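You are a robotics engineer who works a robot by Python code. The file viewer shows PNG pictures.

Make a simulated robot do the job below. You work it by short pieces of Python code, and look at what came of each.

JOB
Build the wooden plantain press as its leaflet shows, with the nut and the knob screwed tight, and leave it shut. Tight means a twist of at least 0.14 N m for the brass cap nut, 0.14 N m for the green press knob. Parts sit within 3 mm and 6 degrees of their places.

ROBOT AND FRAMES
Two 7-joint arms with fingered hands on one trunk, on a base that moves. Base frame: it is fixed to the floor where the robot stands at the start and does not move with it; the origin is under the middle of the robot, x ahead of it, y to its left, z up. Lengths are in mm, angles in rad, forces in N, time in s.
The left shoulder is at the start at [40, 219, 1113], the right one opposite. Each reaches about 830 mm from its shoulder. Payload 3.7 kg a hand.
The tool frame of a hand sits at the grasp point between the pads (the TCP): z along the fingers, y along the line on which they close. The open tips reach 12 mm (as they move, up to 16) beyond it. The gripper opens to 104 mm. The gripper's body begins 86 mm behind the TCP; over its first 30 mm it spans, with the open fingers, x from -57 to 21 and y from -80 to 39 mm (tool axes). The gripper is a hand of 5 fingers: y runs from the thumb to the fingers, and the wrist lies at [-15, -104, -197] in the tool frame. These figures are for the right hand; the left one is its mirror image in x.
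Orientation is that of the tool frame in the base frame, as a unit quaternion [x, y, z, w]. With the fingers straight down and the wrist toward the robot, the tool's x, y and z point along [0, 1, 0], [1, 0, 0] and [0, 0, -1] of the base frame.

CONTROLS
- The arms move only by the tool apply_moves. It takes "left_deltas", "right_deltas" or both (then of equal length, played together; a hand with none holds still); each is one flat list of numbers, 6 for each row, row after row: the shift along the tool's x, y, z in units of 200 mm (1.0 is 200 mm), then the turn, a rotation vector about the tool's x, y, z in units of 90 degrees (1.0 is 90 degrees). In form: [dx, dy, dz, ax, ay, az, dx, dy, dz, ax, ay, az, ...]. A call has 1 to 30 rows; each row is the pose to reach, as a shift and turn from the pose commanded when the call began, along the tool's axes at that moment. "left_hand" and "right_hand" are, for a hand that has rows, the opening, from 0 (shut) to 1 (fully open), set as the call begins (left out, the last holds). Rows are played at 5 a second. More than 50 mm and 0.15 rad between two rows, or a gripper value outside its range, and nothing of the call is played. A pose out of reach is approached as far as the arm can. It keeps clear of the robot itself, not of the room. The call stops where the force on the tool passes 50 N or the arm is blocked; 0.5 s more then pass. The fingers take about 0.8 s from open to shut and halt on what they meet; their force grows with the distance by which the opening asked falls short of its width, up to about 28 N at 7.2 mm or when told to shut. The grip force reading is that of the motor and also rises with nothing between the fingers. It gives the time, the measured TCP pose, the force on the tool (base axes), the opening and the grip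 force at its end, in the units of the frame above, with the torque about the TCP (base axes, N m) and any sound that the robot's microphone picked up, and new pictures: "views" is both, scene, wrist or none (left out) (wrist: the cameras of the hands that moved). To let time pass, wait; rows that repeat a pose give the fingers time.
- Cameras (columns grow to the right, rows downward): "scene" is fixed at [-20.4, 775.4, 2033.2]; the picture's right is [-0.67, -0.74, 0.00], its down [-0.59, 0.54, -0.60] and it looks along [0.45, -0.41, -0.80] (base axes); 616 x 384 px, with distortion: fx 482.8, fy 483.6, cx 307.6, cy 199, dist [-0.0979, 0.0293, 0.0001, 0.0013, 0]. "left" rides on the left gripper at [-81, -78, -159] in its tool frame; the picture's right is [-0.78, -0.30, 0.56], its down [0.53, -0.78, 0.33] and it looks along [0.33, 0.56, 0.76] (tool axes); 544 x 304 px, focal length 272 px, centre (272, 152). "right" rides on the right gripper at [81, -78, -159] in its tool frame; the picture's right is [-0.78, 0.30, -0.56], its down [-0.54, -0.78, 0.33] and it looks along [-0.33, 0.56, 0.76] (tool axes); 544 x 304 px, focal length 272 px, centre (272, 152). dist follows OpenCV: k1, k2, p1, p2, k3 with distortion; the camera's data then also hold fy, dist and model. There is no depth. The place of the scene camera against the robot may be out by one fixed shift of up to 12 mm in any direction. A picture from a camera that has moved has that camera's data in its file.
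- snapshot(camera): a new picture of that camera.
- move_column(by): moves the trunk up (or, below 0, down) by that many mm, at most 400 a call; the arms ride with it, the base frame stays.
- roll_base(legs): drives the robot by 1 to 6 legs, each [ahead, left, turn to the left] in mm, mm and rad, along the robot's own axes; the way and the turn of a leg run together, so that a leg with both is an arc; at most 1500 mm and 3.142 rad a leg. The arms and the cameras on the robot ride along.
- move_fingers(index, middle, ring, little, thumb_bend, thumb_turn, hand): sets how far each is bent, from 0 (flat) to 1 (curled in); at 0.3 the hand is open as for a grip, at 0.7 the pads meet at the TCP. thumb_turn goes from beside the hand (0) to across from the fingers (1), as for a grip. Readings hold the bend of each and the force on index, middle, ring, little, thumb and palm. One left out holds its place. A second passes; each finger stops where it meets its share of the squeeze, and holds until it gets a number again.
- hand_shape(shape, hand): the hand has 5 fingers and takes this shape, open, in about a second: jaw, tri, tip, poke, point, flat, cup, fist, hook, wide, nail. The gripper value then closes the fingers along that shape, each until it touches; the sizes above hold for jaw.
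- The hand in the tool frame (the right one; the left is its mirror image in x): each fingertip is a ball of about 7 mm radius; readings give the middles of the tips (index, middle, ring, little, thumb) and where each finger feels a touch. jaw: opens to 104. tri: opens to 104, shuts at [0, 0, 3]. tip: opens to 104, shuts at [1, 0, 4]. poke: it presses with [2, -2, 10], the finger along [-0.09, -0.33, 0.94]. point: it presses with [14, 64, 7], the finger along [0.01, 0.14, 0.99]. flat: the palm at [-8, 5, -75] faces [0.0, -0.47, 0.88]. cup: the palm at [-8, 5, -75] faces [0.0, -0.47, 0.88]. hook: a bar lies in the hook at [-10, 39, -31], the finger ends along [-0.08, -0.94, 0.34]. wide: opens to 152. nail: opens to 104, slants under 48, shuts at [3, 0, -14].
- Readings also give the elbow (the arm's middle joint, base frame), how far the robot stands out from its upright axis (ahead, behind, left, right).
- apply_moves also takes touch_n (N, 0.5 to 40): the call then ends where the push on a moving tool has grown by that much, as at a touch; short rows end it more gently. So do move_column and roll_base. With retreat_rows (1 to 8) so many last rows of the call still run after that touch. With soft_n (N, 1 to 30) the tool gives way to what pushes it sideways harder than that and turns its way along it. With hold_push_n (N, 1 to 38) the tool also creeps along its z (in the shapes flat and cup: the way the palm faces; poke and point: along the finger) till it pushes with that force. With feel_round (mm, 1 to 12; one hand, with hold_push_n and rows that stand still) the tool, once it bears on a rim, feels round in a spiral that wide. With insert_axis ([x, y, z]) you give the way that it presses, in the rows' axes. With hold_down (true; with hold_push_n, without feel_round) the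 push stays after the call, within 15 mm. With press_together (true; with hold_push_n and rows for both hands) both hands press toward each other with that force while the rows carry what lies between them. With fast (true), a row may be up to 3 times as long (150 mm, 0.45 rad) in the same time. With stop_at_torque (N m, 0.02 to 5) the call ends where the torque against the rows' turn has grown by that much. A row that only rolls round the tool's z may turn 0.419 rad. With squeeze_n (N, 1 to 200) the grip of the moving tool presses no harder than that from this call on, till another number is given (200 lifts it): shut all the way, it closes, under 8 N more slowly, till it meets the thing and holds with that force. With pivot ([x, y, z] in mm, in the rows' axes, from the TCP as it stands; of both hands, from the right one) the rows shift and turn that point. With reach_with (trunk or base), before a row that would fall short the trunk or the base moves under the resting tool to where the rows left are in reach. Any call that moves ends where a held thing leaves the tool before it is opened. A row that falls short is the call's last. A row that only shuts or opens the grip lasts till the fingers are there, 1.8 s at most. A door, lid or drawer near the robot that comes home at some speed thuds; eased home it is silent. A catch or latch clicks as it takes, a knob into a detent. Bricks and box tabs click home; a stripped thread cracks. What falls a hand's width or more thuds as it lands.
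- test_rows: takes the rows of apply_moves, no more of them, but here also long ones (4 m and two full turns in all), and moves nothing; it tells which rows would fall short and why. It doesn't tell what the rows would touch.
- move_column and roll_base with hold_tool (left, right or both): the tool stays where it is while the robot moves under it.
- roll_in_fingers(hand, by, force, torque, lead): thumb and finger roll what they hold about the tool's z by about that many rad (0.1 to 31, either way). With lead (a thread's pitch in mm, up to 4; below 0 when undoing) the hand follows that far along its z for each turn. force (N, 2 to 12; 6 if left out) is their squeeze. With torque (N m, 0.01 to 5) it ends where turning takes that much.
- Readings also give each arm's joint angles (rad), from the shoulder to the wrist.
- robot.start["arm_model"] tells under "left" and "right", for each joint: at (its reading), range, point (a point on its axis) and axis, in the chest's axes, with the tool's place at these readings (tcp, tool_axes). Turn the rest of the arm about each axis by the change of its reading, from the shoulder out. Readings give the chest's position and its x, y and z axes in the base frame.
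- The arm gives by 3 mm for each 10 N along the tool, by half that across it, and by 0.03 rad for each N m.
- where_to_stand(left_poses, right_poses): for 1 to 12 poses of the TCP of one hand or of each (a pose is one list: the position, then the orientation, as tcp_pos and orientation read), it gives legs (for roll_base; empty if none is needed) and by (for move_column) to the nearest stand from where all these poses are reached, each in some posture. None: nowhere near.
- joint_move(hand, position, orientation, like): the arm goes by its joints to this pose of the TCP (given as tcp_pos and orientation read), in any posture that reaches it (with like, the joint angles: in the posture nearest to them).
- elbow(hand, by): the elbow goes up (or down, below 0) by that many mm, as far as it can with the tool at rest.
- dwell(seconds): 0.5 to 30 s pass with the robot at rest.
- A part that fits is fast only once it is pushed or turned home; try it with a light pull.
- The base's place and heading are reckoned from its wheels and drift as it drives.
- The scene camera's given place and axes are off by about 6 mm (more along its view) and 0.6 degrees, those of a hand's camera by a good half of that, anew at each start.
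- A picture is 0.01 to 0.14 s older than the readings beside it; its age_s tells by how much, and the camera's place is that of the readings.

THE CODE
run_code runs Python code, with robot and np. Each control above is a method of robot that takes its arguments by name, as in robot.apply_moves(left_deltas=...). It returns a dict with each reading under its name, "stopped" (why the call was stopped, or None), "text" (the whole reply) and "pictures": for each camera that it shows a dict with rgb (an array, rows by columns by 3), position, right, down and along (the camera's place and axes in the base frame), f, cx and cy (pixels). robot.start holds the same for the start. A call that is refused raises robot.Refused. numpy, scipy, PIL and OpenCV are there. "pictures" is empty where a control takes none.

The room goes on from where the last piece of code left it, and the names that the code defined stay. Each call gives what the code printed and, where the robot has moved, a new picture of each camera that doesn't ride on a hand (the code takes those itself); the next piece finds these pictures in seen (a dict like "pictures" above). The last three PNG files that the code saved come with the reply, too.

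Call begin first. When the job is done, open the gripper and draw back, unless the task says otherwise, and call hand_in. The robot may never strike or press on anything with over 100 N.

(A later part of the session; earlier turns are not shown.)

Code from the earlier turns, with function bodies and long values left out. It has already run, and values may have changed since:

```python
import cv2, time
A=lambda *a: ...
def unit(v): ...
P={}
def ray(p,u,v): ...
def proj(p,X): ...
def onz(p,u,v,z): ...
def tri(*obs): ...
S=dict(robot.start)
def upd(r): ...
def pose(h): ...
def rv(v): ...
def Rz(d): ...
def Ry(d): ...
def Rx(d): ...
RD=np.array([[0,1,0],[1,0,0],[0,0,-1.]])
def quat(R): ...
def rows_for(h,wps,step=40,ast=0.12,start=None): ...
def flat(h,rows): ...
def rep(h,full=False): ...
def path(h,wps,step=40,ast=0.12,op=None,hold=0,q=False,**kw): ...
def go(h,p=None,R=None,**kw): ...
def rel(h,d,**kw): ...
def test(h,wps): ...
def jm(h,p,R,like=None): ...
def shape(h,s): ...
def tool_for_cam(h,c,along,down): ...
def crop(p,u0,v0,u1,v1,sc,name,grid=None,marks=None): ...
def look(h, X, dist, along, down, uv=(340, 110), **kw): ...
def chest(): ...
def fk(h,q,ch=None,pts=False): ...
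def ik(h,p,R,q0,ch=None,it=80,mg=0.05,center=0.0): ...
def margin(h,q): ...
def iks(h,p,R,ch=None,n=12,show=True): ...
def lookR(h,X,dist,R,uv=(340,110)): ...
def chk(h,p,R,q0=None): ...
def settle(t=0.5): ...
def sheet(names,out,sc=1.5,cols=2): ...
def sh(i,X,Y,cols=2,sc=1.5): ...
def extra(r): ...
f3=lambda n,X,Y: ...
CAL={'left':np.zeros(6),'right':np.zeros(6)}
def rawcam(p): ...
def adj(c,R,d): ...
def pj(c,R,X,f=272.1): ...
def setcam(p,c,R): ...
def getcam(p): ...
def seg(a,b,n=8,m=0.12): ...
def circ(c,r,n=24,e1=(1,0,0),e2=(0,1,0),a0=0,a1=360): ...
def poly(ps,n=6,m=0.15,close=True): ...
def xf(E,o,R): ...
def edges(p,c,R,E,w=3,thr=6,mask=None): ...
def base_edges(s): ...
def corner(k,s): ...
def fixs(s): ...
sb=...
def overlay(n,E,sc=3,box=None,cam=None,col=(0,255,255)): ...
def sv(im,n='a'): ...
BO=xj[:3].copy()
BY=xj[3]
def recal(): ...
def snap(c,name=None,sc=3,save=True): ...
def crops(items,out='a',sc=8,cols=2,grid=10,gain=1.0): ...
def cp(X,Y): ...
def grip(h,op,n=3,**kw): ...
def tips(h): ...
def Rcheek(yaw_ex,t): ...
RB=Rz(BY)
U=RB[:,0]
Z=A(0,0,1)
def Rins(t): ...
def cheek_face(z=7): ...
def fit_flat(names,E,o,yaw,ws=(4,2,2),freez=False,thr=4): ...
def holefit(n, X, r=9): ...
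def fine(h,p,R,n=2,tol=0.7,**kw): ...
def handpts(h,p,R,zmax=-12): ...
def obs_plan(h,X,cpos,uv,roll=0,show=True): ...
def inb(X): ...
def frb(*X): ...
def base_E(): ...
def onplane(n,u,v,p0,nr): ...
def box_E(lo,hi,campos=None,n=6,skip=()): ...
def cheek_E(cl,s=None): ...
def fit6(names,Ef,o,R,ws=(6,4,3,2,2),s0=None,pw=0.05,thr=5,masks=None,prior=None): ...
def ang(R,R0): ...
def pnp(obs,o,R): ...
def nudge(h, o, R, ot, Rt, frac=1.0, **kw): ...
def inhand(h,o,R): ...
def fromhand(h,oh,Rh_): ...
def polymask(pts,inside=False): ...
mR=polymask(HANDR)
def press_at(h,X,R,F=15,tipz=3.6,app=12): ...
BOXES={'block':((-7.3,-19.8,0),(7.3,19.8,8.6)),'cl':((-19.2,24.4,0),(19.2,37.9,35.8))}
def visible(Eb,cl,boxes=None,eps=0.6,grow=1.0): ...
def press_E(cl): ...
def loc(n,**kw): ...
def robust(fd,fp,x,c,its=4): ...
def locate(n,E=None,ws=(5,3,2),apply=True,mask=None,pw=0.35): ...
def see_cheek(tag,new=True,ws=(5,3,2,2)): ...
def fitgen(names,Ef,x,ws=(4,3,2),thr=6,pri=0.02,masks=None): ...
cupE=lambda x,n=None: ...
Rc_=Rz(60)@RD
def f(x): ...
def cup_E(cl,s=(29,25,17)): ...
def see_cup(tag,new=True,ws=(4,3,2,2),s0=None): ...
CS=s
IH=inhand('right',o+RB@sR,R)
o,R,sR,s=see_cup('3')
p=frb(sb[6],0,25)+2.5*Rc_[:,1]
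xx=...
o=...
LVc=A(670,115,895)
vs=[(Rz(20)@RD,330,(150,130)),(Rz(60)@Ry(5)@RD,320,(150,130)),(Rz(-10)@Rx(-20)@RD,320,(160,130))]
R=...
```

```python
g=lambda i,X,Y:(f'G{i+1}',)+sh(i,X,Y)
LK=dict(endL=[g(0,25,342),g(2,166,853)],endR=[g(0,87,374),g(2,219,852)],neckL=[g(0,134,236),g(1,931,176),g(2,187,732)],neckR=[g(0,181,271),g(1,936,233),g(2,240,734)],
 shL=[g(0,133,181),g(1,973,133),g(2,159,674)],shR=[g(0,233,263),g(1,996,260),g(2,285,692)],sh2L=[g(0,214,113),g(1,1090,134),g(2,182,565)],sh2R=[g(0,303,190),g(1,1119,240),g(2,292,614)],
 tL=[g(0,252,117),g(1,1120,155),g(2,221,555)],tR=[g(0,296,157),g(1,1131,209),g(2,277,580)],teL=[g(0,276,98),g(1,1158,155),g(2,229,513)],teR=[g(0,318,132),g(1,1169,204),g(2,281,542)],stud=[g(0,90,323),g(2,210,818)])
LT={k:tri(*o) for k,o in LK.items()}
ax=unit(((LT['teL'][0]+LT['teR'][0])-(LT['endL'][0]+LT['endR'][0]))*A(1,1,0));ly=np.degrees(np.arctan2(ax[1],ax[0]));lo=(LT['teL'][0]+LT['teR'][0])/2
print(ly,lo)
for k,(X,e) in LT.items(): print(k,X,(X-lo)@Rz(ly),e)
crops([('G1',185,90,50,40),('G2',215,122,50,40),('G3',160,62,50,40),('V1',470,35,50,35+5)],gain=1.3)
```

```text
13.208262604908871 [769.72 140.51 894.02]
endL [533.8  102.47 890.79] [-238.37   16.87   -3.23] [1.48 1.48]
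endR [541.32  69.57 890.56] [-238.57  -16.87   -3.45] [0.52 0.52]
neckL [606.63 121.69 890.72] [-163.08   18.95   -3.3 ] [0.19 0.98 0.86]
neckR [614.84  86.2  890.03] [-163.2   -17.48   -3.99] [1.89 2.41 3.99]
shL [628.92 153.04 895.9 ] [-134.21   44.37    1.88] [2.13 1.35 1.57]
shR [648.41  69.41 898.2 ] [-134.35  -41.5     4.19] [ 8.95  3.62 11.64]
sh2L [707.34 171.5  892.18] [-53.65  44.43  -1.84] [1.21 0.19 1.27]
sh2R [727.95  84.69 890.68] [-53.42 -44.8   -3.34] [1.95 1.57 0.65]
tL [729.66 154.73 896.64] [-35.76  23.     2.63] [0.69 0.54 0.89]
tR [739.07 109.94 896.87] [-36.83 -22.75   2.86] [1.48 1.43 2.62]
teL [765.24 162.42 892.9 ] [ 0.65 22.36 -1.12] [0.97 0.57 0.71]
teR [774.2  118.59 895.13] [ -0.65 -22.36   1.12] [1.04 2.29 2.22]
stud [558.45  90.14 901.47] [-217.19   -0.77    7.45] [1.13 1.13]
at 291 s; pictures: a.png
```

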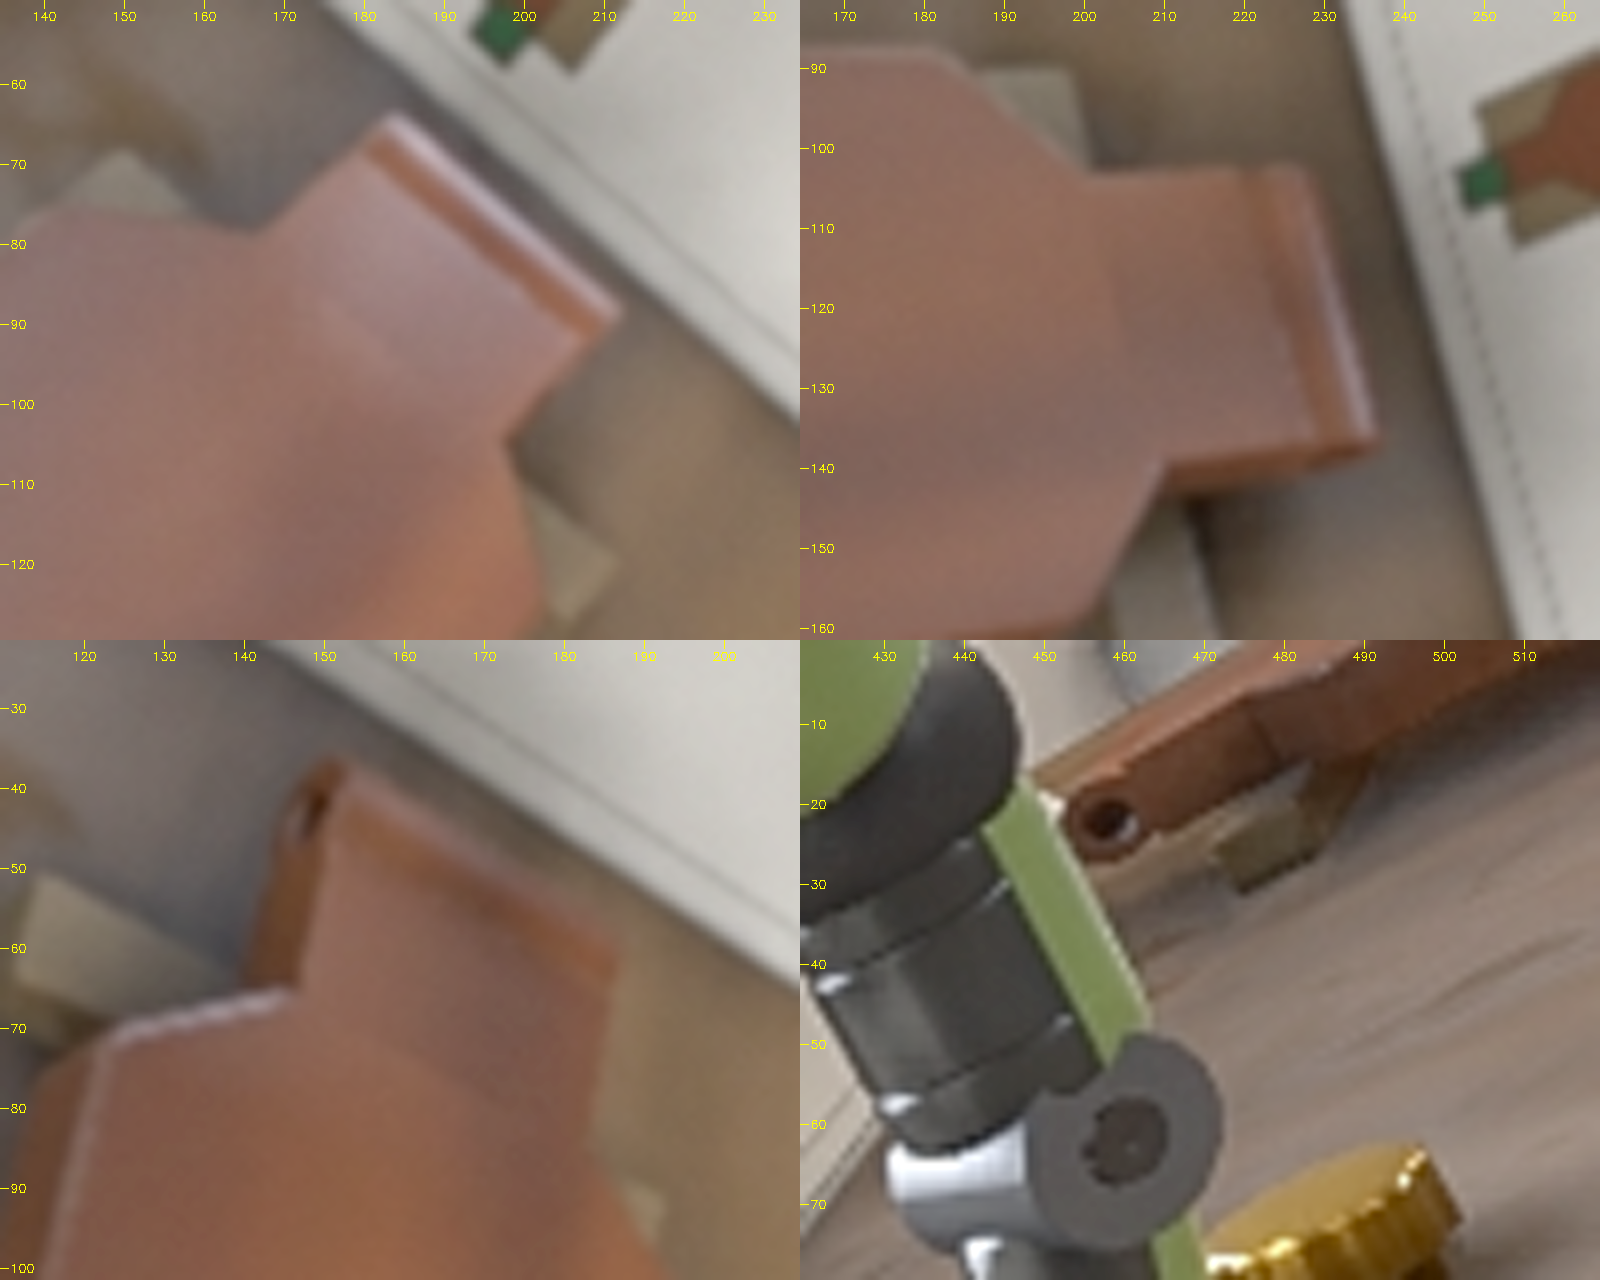

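```python
def lever_outline(s,z):
    tw,x1,x2,bw,x3,x4,hw,x5=s[:8]
    L=[(-4,tw),(x1,tw),(x2,bw),(x3,bw),(x4,hw),(x5,hw)]
    return [(x,y,z) for x,y in L]+[(x,-y,z) for x,y in L[::-1]]
def lever_top(s,z=0):
    ps=lever_outline(s,z);out=[]
    for a,b in zip(ps[:-1],ps[1:]): out.append(seg(a,b,max(4,int(np.linalg.norm(A(a)-A(b))/6)),0.12))
    return np.vstack(out)
LS=A(23,-30,-48,45,-128,-157,18,-232.5)
def Ef(x,n=None): return xf(lever_top(np.r_[x[4:11],-232.5]),x[:3],Rz(x[3]))
x=np.r_[(lo-6*ax)[:2],891.5,ly,LS[:7]]
xl=fitgen(['G1','G2','G3'],Ef,x,ws=(3,2,2,1.5),thr=3)
sv(np.hstack([overlay(n,Ef(xl),3,(0,20,250,280)) for n in ('G1','G3')]))
```

```text
fitgen [ 764.59  140.04  894.4    13.25   23.31  -29.88  -49.81   44.95 -129.07 -158.39   18.81] med 0.25 inl 136/192
at 291 s; pictures: a.png
```

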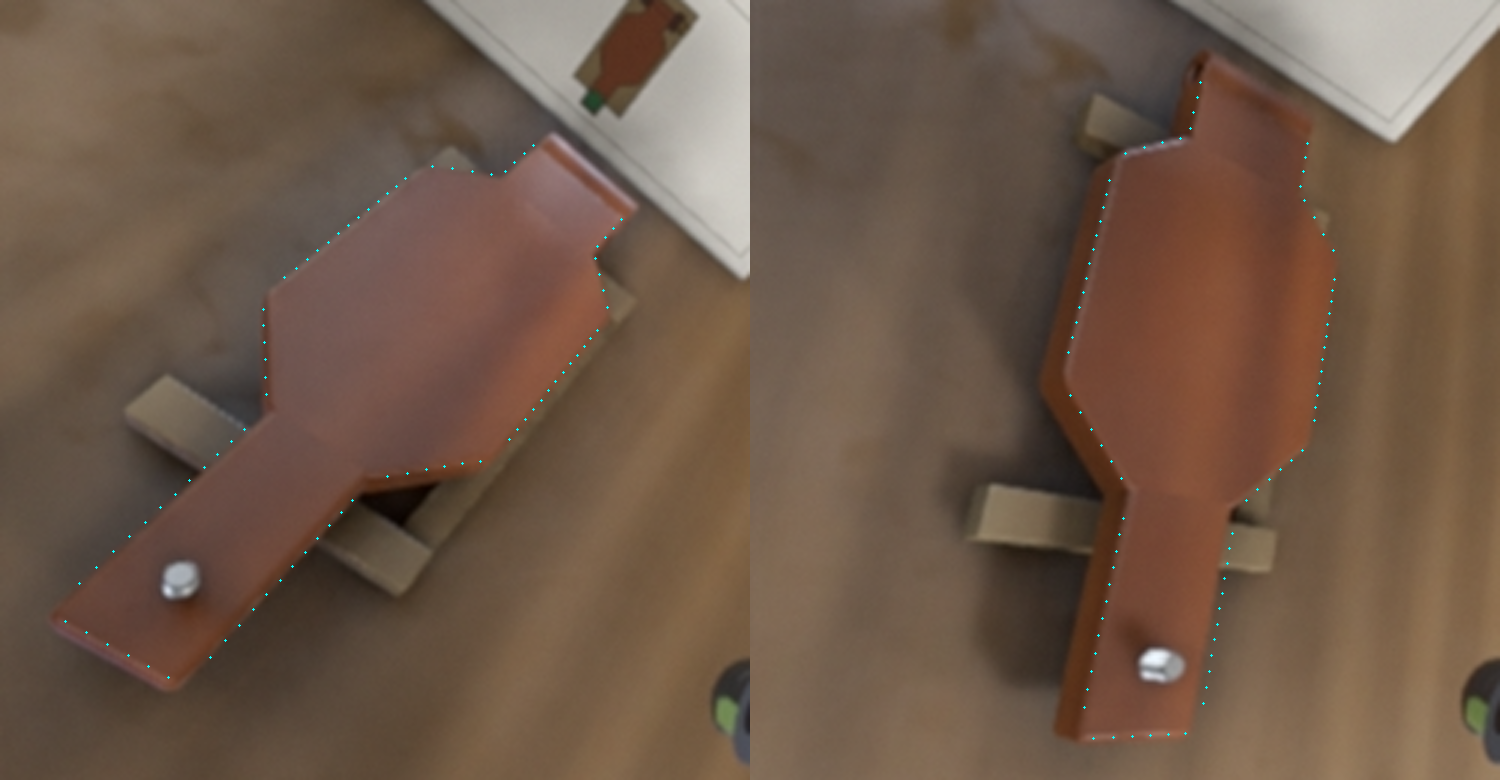

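```python
Rl=Rz(xl[3]+90)@RD;gl=xl[:3]-103*Rz(xl[3])[:,0];gl[2]=893-9+3.6
q=chk('right',gl,Rl);chk('right',frb(-103,0,22),Rz(BY+90)@RD,q)
shape('right','jaw')
path('right',[(gl+110*Z,Rl),(gl+40*Z,Rl)],op=1.0);fine('right',gl+30*Z,Rl,n=2);snap('right','G4',save=False);print(S['right_fingertips'])
def Ef2(x,n=None): return xf(lever_top(np.r_[xl[4:11],-232.5]),A(x[0],x[1],893.5),Rz(x[2]))
xl2=fitgen(['G4'],Ef2,xl[[0,1,3]],ws=(5,3,2),thr=3,masks={'G4':mR})
sv(overlay('G4',Ef2(xl2)),'G4')
```

```text
chk [664. 116. 888.] e 0.000 q [ 0.99  1.03 -1.09  1.6   1.88 -1.27 -1.19] m 0.74 elb [ 469. -158. 1097.] wr [ 703.   18. 1085.]
  chk [562. 554. 911.] e 0.000 q [ 1.19 -0.07 -1.3   1.24  1.34 -1.11 -0.4 ] m 0.33 elb [ 542.  170. 1076.] wr [ 599.  455. 1109.]
right t=296 p=[662.6 115.  926.8] F=[-0.2  0.   0.6] M=[ 0.01 -0.01 -0.03] op=96.8 ff=0.0 [0.1, 0.0, 0.0, 0.1, 0.1, 0.0] stop=None
right t=298 p=[663.8 115.6 917.8] F=[-0.1  0.  -0.3] M=[-0.03 -0.01  0.03] op=96.8 ff=0.2 [0.0, 0.0, 0.0, 0.1, 0.0, 0.0] stop=None
[[6.0, 59.6, 2.7], [-11.5, 58.8, 3.9], [-27.5, 58.9, 1.0], [-42.6, 57.4, -18.4], [0.1, -59.8, 2.4]]
fitgen [765.87 139.63  13.48] med 0.40 inl 31/44
at 298 s; pictures: scene, G4.png
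```

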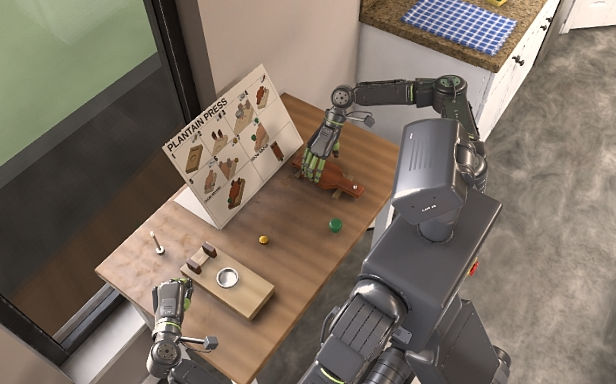

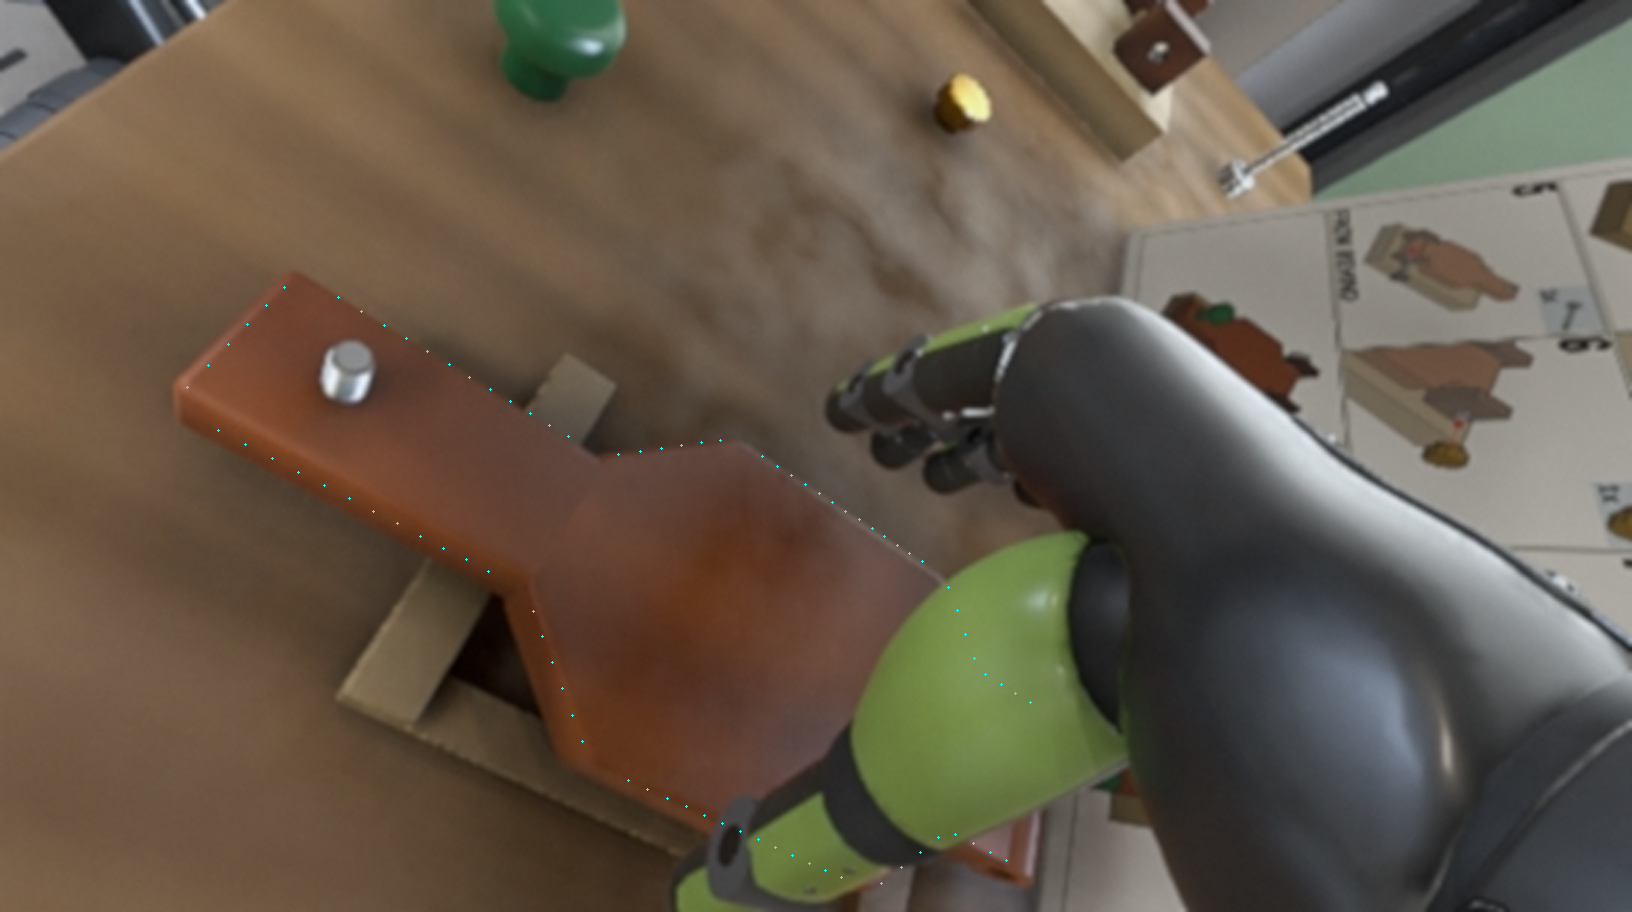

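```python
gl=A(xl2[0],xl2[1],0)-103*Rz(xl2[2])[:,0];gl[2]=887;Rl=Rz(xl2[2]+90)@RD
go('right',gl,Rl,step=4,touch_n=3)
grip('right',0.0,n=6,squeeze_n=24);rep('right');print(S['right_fingertips'],S['right_touch'])
snap('right','G5',save=False)
rel('right',14*Z,step=4,hold=3);print(S['right_mean force'],S['right_touch']);snap('right','G6',save=False)
sheet(['G5','G6'],'a')
```

```text
right t=302 p=[666.6 116.  886.3] F=[ 1.1 -0.3  0.2] M=[ 0.02  0.   -0.01] op=96.8 ff=0.0 [0.0, 0.0, 0.0, 0.0, 0.0, 0.0] stop=None
right t=304 p=[666.7 115.9 886.4] F=[-0.1 -0.3 -0.1] M=[-0.05 -0.03  0.  ] op=81.3 ff=24.1 [14.5, 6.2, 3.4, 0.2, 24.9, 0.1] stop=None
[[6.2, 50.6, 3.8], [-11.6, 49.5, 3.6], [-28.0, 49.8, -0.1], [-42.4, 45.7, -13.6], [0.9, -49.7, 3.4]] [[6.3, 46.3, 2.8], [-10.5, 46.7, 4.1], [-26.9, 44.9, -0.3], [-43.4, 44.6, -8.3], [1.9, -44.0, 0.4]]
right t=305 p=[667.9 116.3 899.7] F=[-0.1  0.7 -1.6] M=[ 0.01 -0.01  0.  ] op=80.9 ff=23.8 [15.2, 7.3, 4.3, 0.4, 27.0, 0.0] stop=None
[0.1, 0.0, -2.04] [[7.2, 45.7, 2.5], [-12.0, 45.9, 3.5], [-27.2, 46.8, -0.5], [-42.9, 44.8, -8.6], [-0.4, -43.4, 0.9]]
at 305 s; pictures: scene, a.png
```

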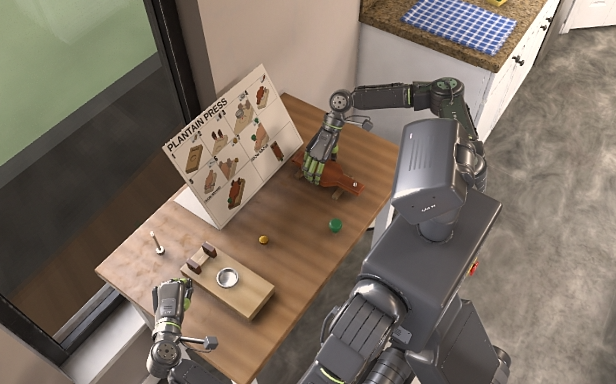

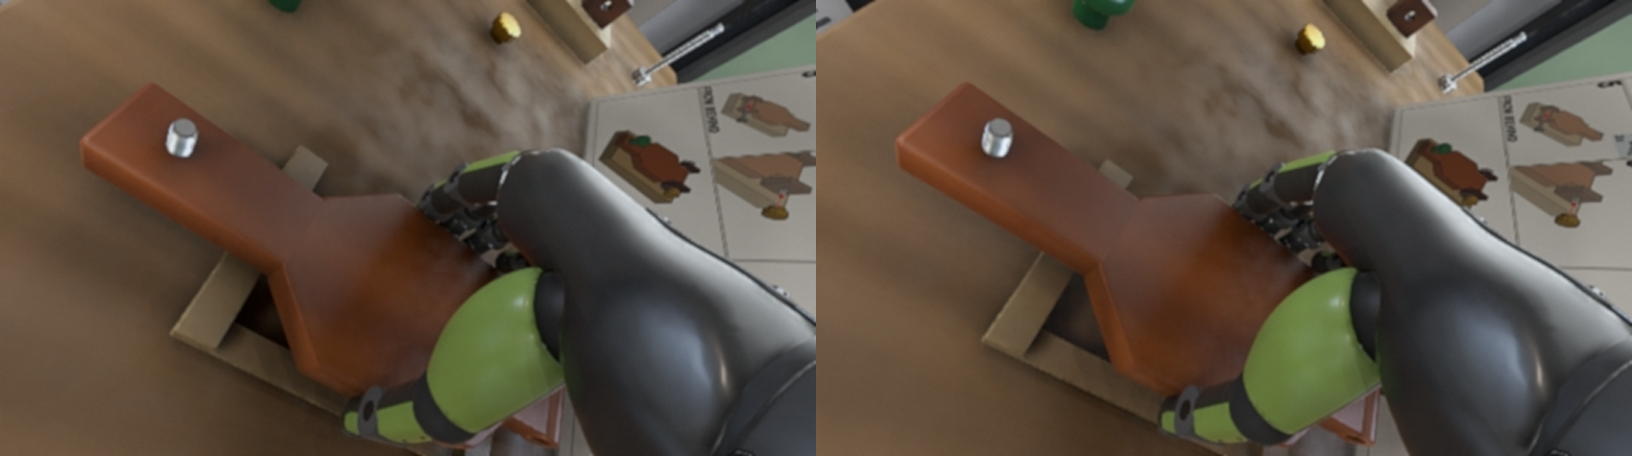

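```python
print(inb(A(789,643,889)))
X=frb(0,0,20)
for c in [(-10,200,140),(10,190,170),(-40,210,130)]:
    for uv in [(370,130),(330,110)]:
      for roll in (0,35):
        print(c,uv,roll);p,R=obs_plan('left',X,frb(*c),uv,roll);print('     tcp',inb(p),'min w',inb(handpts('left',p,R))[:,1].min())
```

```text
[138.03  37.42  -0.34]
(-10, 200, 140) (370, 130) 0
  chk [705. 665. 896.] e 0.125 q [ 1.22  0.42 -0.35  0.08  1.59 -1.71 -1.38] m 0.05 elb [ 422.  673. 1107.] wr [ 645.  841. 1018.]
     zmin 874 bolt 42 target 89
     tcp [60.57 77.14  7.08] min w 54.69611782285713
(-10, 200, 140) (370, 130) 35
  chk [727. 647. 936.] e 0.105 q [ 1.3   0.38 -0.37  0.09  1.58 -1.78 -1.89] m 0.05 elb [ 435.  664. 1130.] wr [ 672.  823. 1062.]
     zmin 929 bolt 16 target 89
     tcp [78.27 54.46 46.36] min w 34.02601468266624
(-10, 200, 140) (330, 110) 0
  chk [679. 663. 883.] e 0.133 q [ 1.22  0.41 -0.43  0.08  1.54 -1.79 -1.37] m 0.05 elb [ 424.  670. 1107.] wr [ 649.  836. 1018.]
     zmin 862 bolt 55 target 69
     tcp [35.44 80.61 -6.37] min w 54.968620806770666
(-10, 200, 140) (330, 110) 35
  chk [712. 654. 912.] e 0.106 q [ 1.31  0.37 -0.47  0.09  1.51 -1.79 -1.89] m 0.05 elb [ 438.  659. 1130.] wr [ 677.  816. 1063.]
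     zmin 912 bolt 28 target 69
     tcp [65.34 64.6  22.82] min w 38.53885928299428
(10, 190, 170) (370, 130) 0
  chk [712. 668. 911.] e 0.139 q [ 1.28  0.4  -0.49  0.12  1.57 -1.72 -1.37] m 0.08 elb [ 431.  667. 1124.] wr [ 667.  829. 1058.]
     zmin 896 bolt 34 target 95
     tcp [68.57 78.5  22.08] min w 50.85978635281291
(10, 190, 170) (370, 130) 35
  chk [733. 643. 947.] e 0.107 q [ 1.19  0.43 -0.42  0.48  1.57 -1.81 -1.69] m 0.20 elb [ 419.  674. 1100.] wr [ 684.  799. 1102.]
     zmin 947 bolt 12 target 95
     tcp [83.6  49.32 58.04] min w 21.200151232912265
(10, 190, 170) (330, 110) 0
  chk [687. 670. 899.] e 0.134 q [ 1.12  0.48 -0.47  0.48  1.52 -1.83 -1.17] m 0.18 elb [ 402.  686. 1083.] wr [ 662.  820. 1062.]
     zmin 886 bolt 49 target 76
     tcp [44.01 86.2   9.34] min w 55.5888111409698
(10, 190, 170) (330, 110) 35
  chk [719. 654. 925.] e 0.107 q [ 1.2   0.43 -0.52  0.48  1.51 -1.83 -1.69] m 0.18 elb [ 419.  674. 1102.] wr [ 688.  792. 1102.]
     zmin 931 bolt 22 target 76
     tcp [71.93 63.64 36.06] min w 29.416022985145837
(-40, 210, 130) (370, 130) 0
  chk [690. 675. 895.] e 0.183 q [ 1.09  0.46 -0.08  0.22  1.48 -1.65 -1.3 ] m 0.18 elb [ 399.  687. 1077.] wr [618. 863. 994.]
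     zmin 868 bolt 67 target 94
     tcp [48.39 89.86  5.51] min w 70.7849523217708
(-40, 210, 130) (370, 130) 35
  chk [714. 662. 936.] e 0.010 q [ 1.21  0.43 -0.12  0.18  1.47 -1.72 -1.83] m 0.14 elb [ 418.  679. 1107.] wr [ 649.  848. 1042.]
     zmin 926 bolt 34 target 94
     tcp [68.56 72.38 46.23] min w 51.21365820350464
(-40, 210, 130) (330, 110) 0
  chk [666. 668. 881.] e 0.035 q [ 1.29  0.42 -0.28  0.08  1.45 -1.71 -1.48] m 0.05 elb [ 426.  676. 1128.] wr [ 655.  846. 1057.]
     zmin 857 bolt 75 target 74
     tcp [23.18 88.98 -8.21] min w 66.70683210852879
(-40, 210, 130) (330, 110) 35
  chk [699. 666. 911.] e 0.043 q [ 1.21  0.42 -0.25  0.19  1.45 -1.73 -1.82] m 0.16 elb [ 419.  676. 1106.] wr [ 654.  841. 1043.]
     zmin 908 bolt 43 target 74
     tcp [54.64 79.12 22.04] min w 54.59944976663567
at 305 s; pictures: none, as the robot has not moved
```

```python
OBS4=obs_plan('left',frb(0,0,20),frb(-95,205,140),(400,140),28);print(inb(OBS4[0]),inb(handpts('left',*OBS4)).min(0))
go('left',*OBS4,step=15)
Rpl=Rz(BY+90)@RD
path('right',[(pose('right')[0]*A(1,1,0)+Z*975-10*U,None),(frb(-106,0,88),Rpl)],step=15,ast=0.05);rep('right',True)
settle();snap('left','H1');snap('right','I1')
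```

```text
chk [690. 691. 949.] e 0.000 q [ 0.71  0.59 -0.03  0.99  1.74 -1.41 -1.29] m 0.59 elb [ 317.  707. 1004.] wr [ 568.  855. 1040.]
     zmin 936 bolt 87 target 121
[ 51.69 105.85  60.04] [-94.08  82.47  46.32]
left t=307 p=[690.9 690.4 950. ] F=[-1.4 -0.1 -0.1] M=[-0.02 -0.01  0.02] op=0.0 ff=0.1 [0.0, 0.0, 0.0, 0.1, 0.0, 0.1] stop=None
right t=316 p=[560.4 553.1 977.6] F=[-0.1 -0.4 -2.3] M=[-0.01  0.    0.02] op=80.8 ff=24.3 [14.7, 6.6, 3.9, 0.2, 25.2, 0.1] stop=None
right t=316 p=[560.4 553.1 977.6] F=[-0.1 -0.4 -2.3] M=[-0.01  0.    0.02] op=80.8 ff=24.3 [14.7, 6.6, 3.9, 0.2, 25.2, 0.1] stop=None
  R cols [[-0.976, -0.219, 0.004], [-0.219, 0.976, 0.004], [-0.004, 0.004, -1.0]] 
  q [1.588, -0.019, -1.634, 1.307, 1.808, -0.89, -0.333] elb [565.3, 158.8, 1189.1] 
  tips [[5.7, 49.9, 2.8], [-10.7, 51.1, 3.9], [-27.6, 50.7, 0.1], [-43.3, 46.6, -12.8], [-1.0, -47.7, 3.4]]
at 316 s; pictures: scene, H1.png, I1.png
```

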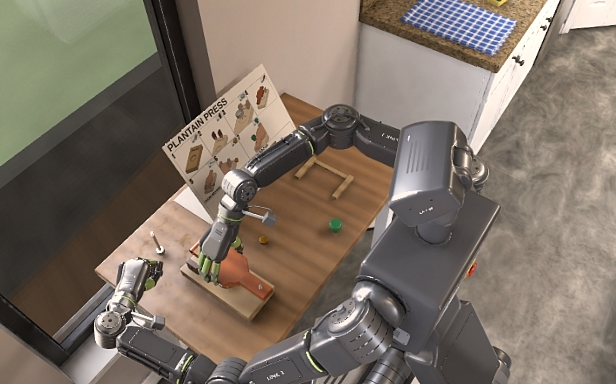

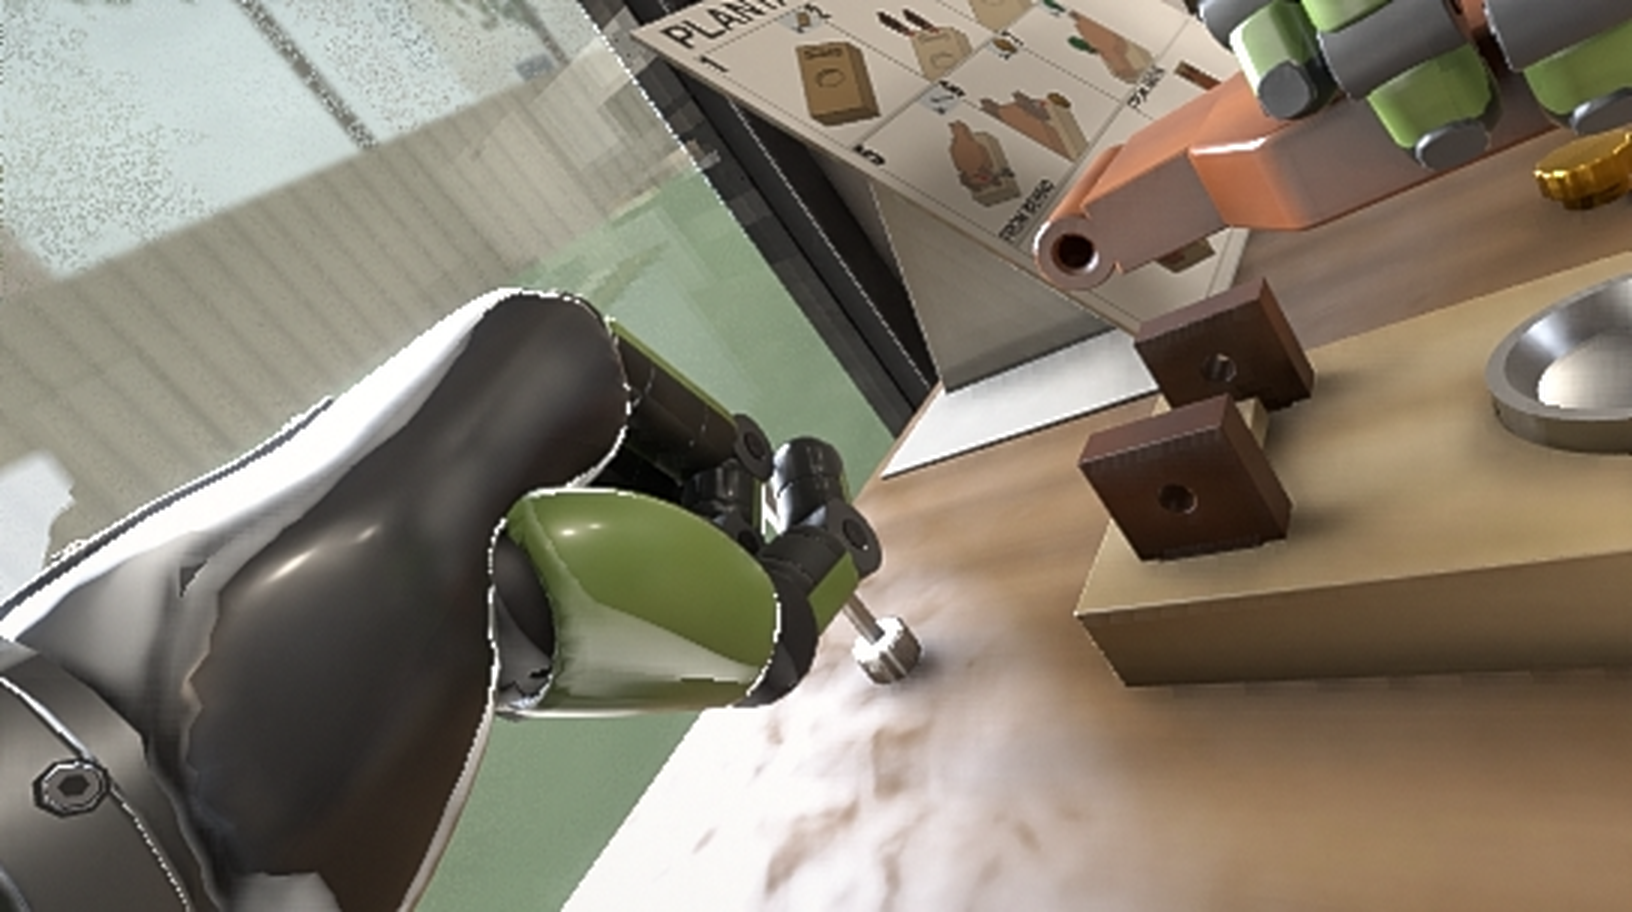

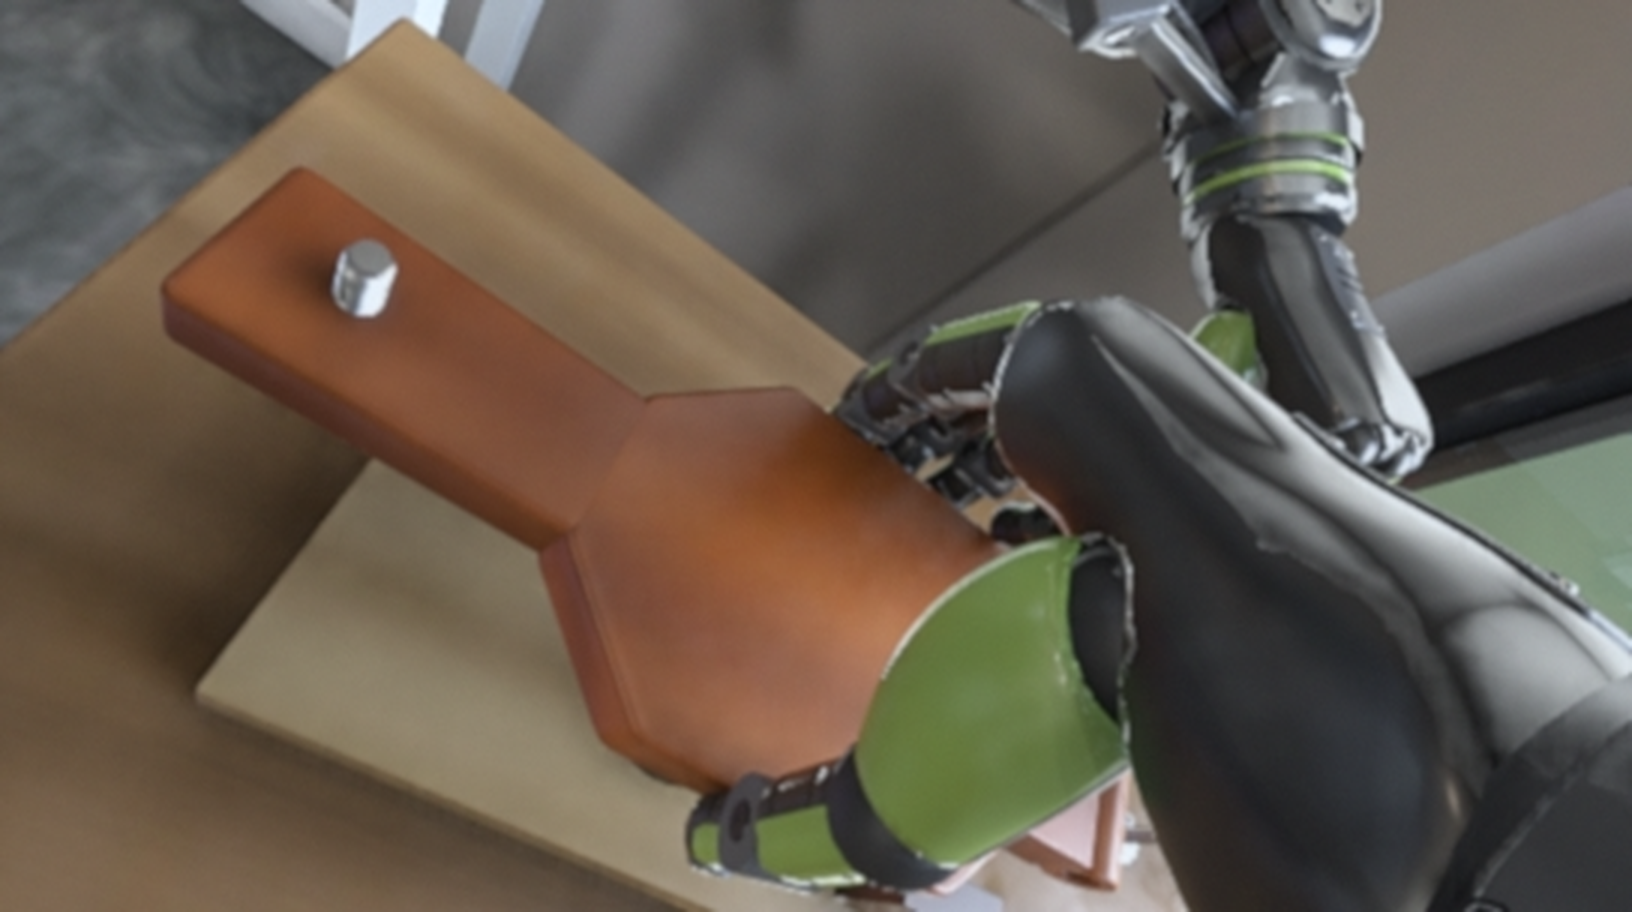

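```python
rel('right',-30*Z,step=8);settle()
LS=A(23.3,-29.9,-49.8,45,-129,-158.4,17.3,-232.5,9,9.3,4.6)
def lever_E(cl,s=None):
    s=LS if s is None else s;t,rb,rh=s[8:11]
    top=lever_outline(s,t);bot=lever_outline(s,-t);top[0]=(-7,)+top[0][1:];top[-1]=(-7,)+top[-1][1:];bot[0]=(-7,)+bot[0][1:];bot[-1]=(-7,)+bot[-1][1:]
    ref=lever_outline(LS0,0);E=[]
    for i in range(len(top)-1):
        a,b=A(ref[i]),A(ref[i+1]);n=max(4,int(np.linalg.norm(a-b)/6));nr=np.cross(Z,b-a)*-1
        E.append(seg(top[i],top[i+1],n,0.12))
        if (cl-a)@nr>0: E.append(seg(bot[i],bot[i+1],n,0.12))
    g=np.sign(cl[1])
    E.append(circ((0,g*s[0],0),rh,14,(1,0,0),(0,0,1)));E.append(circ((0,g*s[0],0),rb,14,(1,0,0),(0,0,1),-110,120))
    return np.vstack(E)
LS0=LS.copy()
HANDL=[(0,190),(110,128),(165,92),(200,97),(215,108),(255,135),(280,143),(297,180),(275,225),(250,240),(165,243),(135,310),(0,310)]
mL=polymask(HANDL)
HANDR2=[(225,270),(245,254),(285,246),(295,215),(330,180),(275,140),(285,120),(345,96),(400,100),(560,220),(560,320),(350,320),(300,300),(228,295)]
mR2=polymask(HANDR2)
def see_lever(tag,new=True,ws=(6,4,3,2,2),s0=None):
    if new: snap('left','H'+tag,save=False);snap('right','I'+tag,save=False)
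    o,R=fromhand('right',*IH)
    def hullmask(n):
        cam=adj(*rawcam(P[n]),CAL[P[n]['hand']]);ms=[]
        for x0,x1,w in ((-235,-150,19),(-160,-28,47),(-32,11,25)):
            pts=A([(x,y,z) for x in (x0,x1) for y in (-w,w) for z in (-11,11)])
            if w==47: pts=A([(x,y*g,z) for x,y in ((-160,19),(-130,47),(-49,47),(-28,25)) for g in (1,-1) for z in (-11,11)])
            X=pts@R.T+o;X=X[(X-cam[0])@cam[1][:,2]>20]
            ms.append(polymask(cv2.convexHull(pj(*cam,X).astype(np.float32))[:,0]))
        return lambda uv:np.all([m(uv) for m in ms],0)
    m1=hullmask('H'+tag);m2=hullmask('I'+tag)
    sL=loc('H'+tag,mask=lambda uv:mL(uv)&m1(uv),ws=(6,4,3,2))
    sR=loc('I'+tag,mask=lambda uv:mR2(uv)&m2(uv),ws=(6,4,3,2))
    o=o-RB@sR
    cH=getcam('H'+tag)
    occ=[polymask(cv2.convexHull(pj(*cH,A([frb(x,y,z) for x in (lo[0]-1,hi[0]+1) for y in (lo[1],hi[1]) for z in (lo[2],hi[2]+1)])).astype(np.float32))[:,0]) for lo,hi in [BOXES['cl']]]
    o,R,s,Es=fit6(['H'+tag,'I'+tag],lever_E,o,R,ws=ws,prior=A(.1,.1,.1,.3,.3,.3),masks={'I'+tag:mR2,'H'+tag:occ[0]},thr=3,s0=s0)
    print('lever',inb(o),'end',inb(o-232*R[:,0]),'ang',ang(R,RB),'inhand',inhand('right',o+RB@sR,R)[0],s)
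    Eb=lambda n:xf(press_E(inb(getcam(n)[0])),BO,RB)
    sv(np.vstack([overlay('H'+tag,np.vstack([Es[0],Eb('H'+tag)]),6,(330,60,544,200))[:,:1260],overlay('I'+tag,np.vstack([Eb('I'+tag),Es[1]]),3,(0,0,420,304))]))
    return o,R,sR,s
Rh=pose('right')[1];IH=(A(-101.5,1.2,1.6),Rh.T@RB)
o,R,sR,s=see_lever('2',s0=LS.copy())
```

```text
right t=318 p=[558.1 552.6 946.5] F=[-0.3 -0.2 -2.6] M=[-0.03 -0.01  0.02] op=80.8 ff=23.5 [14.7, 6.7, 3.9, 0.2, 25.3, 0.1] stop=None
locate H2 [ 0.46 -1.49  0.19 -0.59  0.4  -1.12] med 0.20 inl 84/112 origin shift [ 0.85  1.27 -0.65]
locate I2 [ 0.24 -0.76  0.38  0.57  0.25  0.16] med 0.06 inl 31/31 origin shift [ 0.16 -1.4  -0.23]
fit6 [   1.57   -2.96   -1.03    0.31    0.35   -0.49   24.09  -30.83  -50.15   45.15 -129.28 -160.3    17.29 -234.91    9.45    9.43    9.41] med 0.13 inl 116/137
lever [-4.83 -1.09 54.61] end [-236.79    2.7    56.77] ang [ 0.72  0.53 -0.94] inhand [-102.39   -2.04    2.61] [  24.09  -30.83  -50.15   45.15 -129.28 -160.3    17.29 -234.91    9.45    9.43    9.41]
at 318 s; pictures: scene, a.png
```

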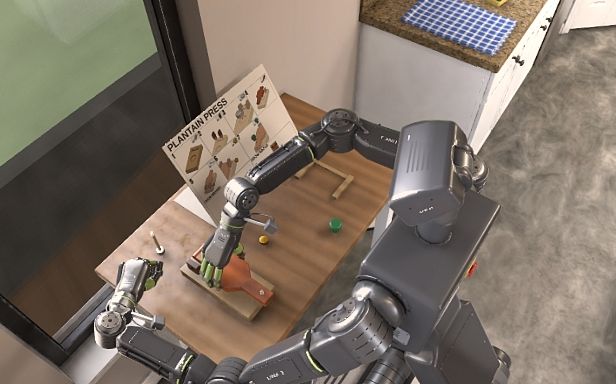

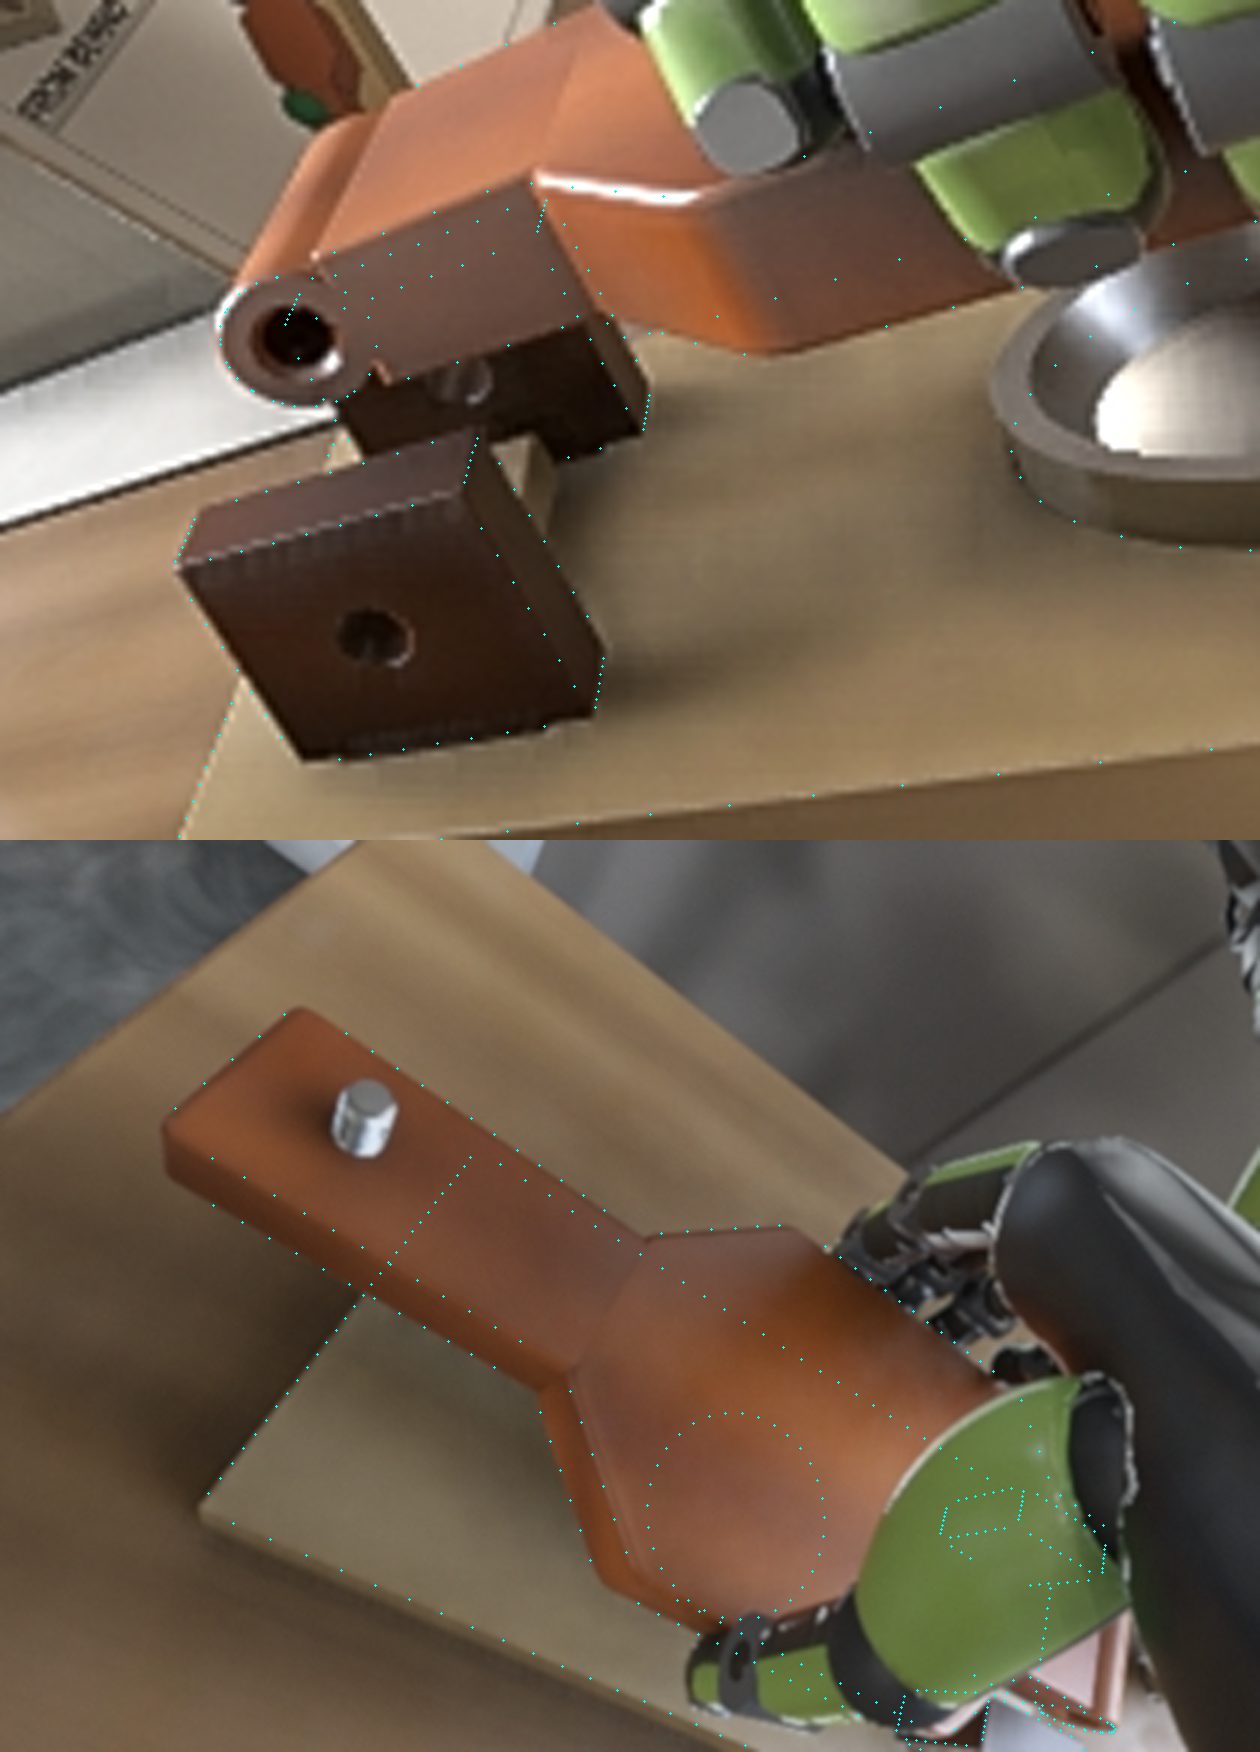

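```python
LS=s.copy();LS[10]=4.9;LS[0]=23.6
IH=inhand('right',o+RB@sR,R)
nudge('right',o+RB@sR,R,frb(0,0,48.5)+RB@sR,RB,step=3,hold=1);settle()
o,R,sR,s=see_lever('3',ws=(3,2,2),s0=LS.copy())
```

```text
right t=319 p=[562.9 551.7 939.8] F=[ 0.4 -0.6 -2.3] M=[-0.03 -0.01 -0.01] op=80.8 ff=23.9 [14.7, 6.7, 3.8, 0.3, 25.3, 0.0] stop=None
locate H3 [ 0.79 -1.42  0.45 -0.47  0.3  -0.95] med 0.22 inl 74/100 origin shift [ 0.79  1.57 -0.39]
locate I3 [ 0.22 -0.51 -1.07  0.56  0.    0.17] med 0.12 inl 35/36 origin shift [ 0.69 -0.33 -1.07]
fit6 [   1.09    0.07   -1.6     0.61    0.53   -0.03   25.47  -30.61  -47.69   45.67 -131.67 -167.34   14.64 -234.98    9.2     9.41    4.06] med 0.25 inl 83/116
lever [ 0.62 -3.02 47.91] end [-231.36   -2.29   51.13] ang [ 1.11  0.79 -0.19] inhand [-103.46   -2.2     4.22] [  25.47  -30.61  -47.69   45.67 -131.67 -167.34   14.64 -234.98    9.2     9.41    4.06]
at 320 s; pictures: scene, a.png
```

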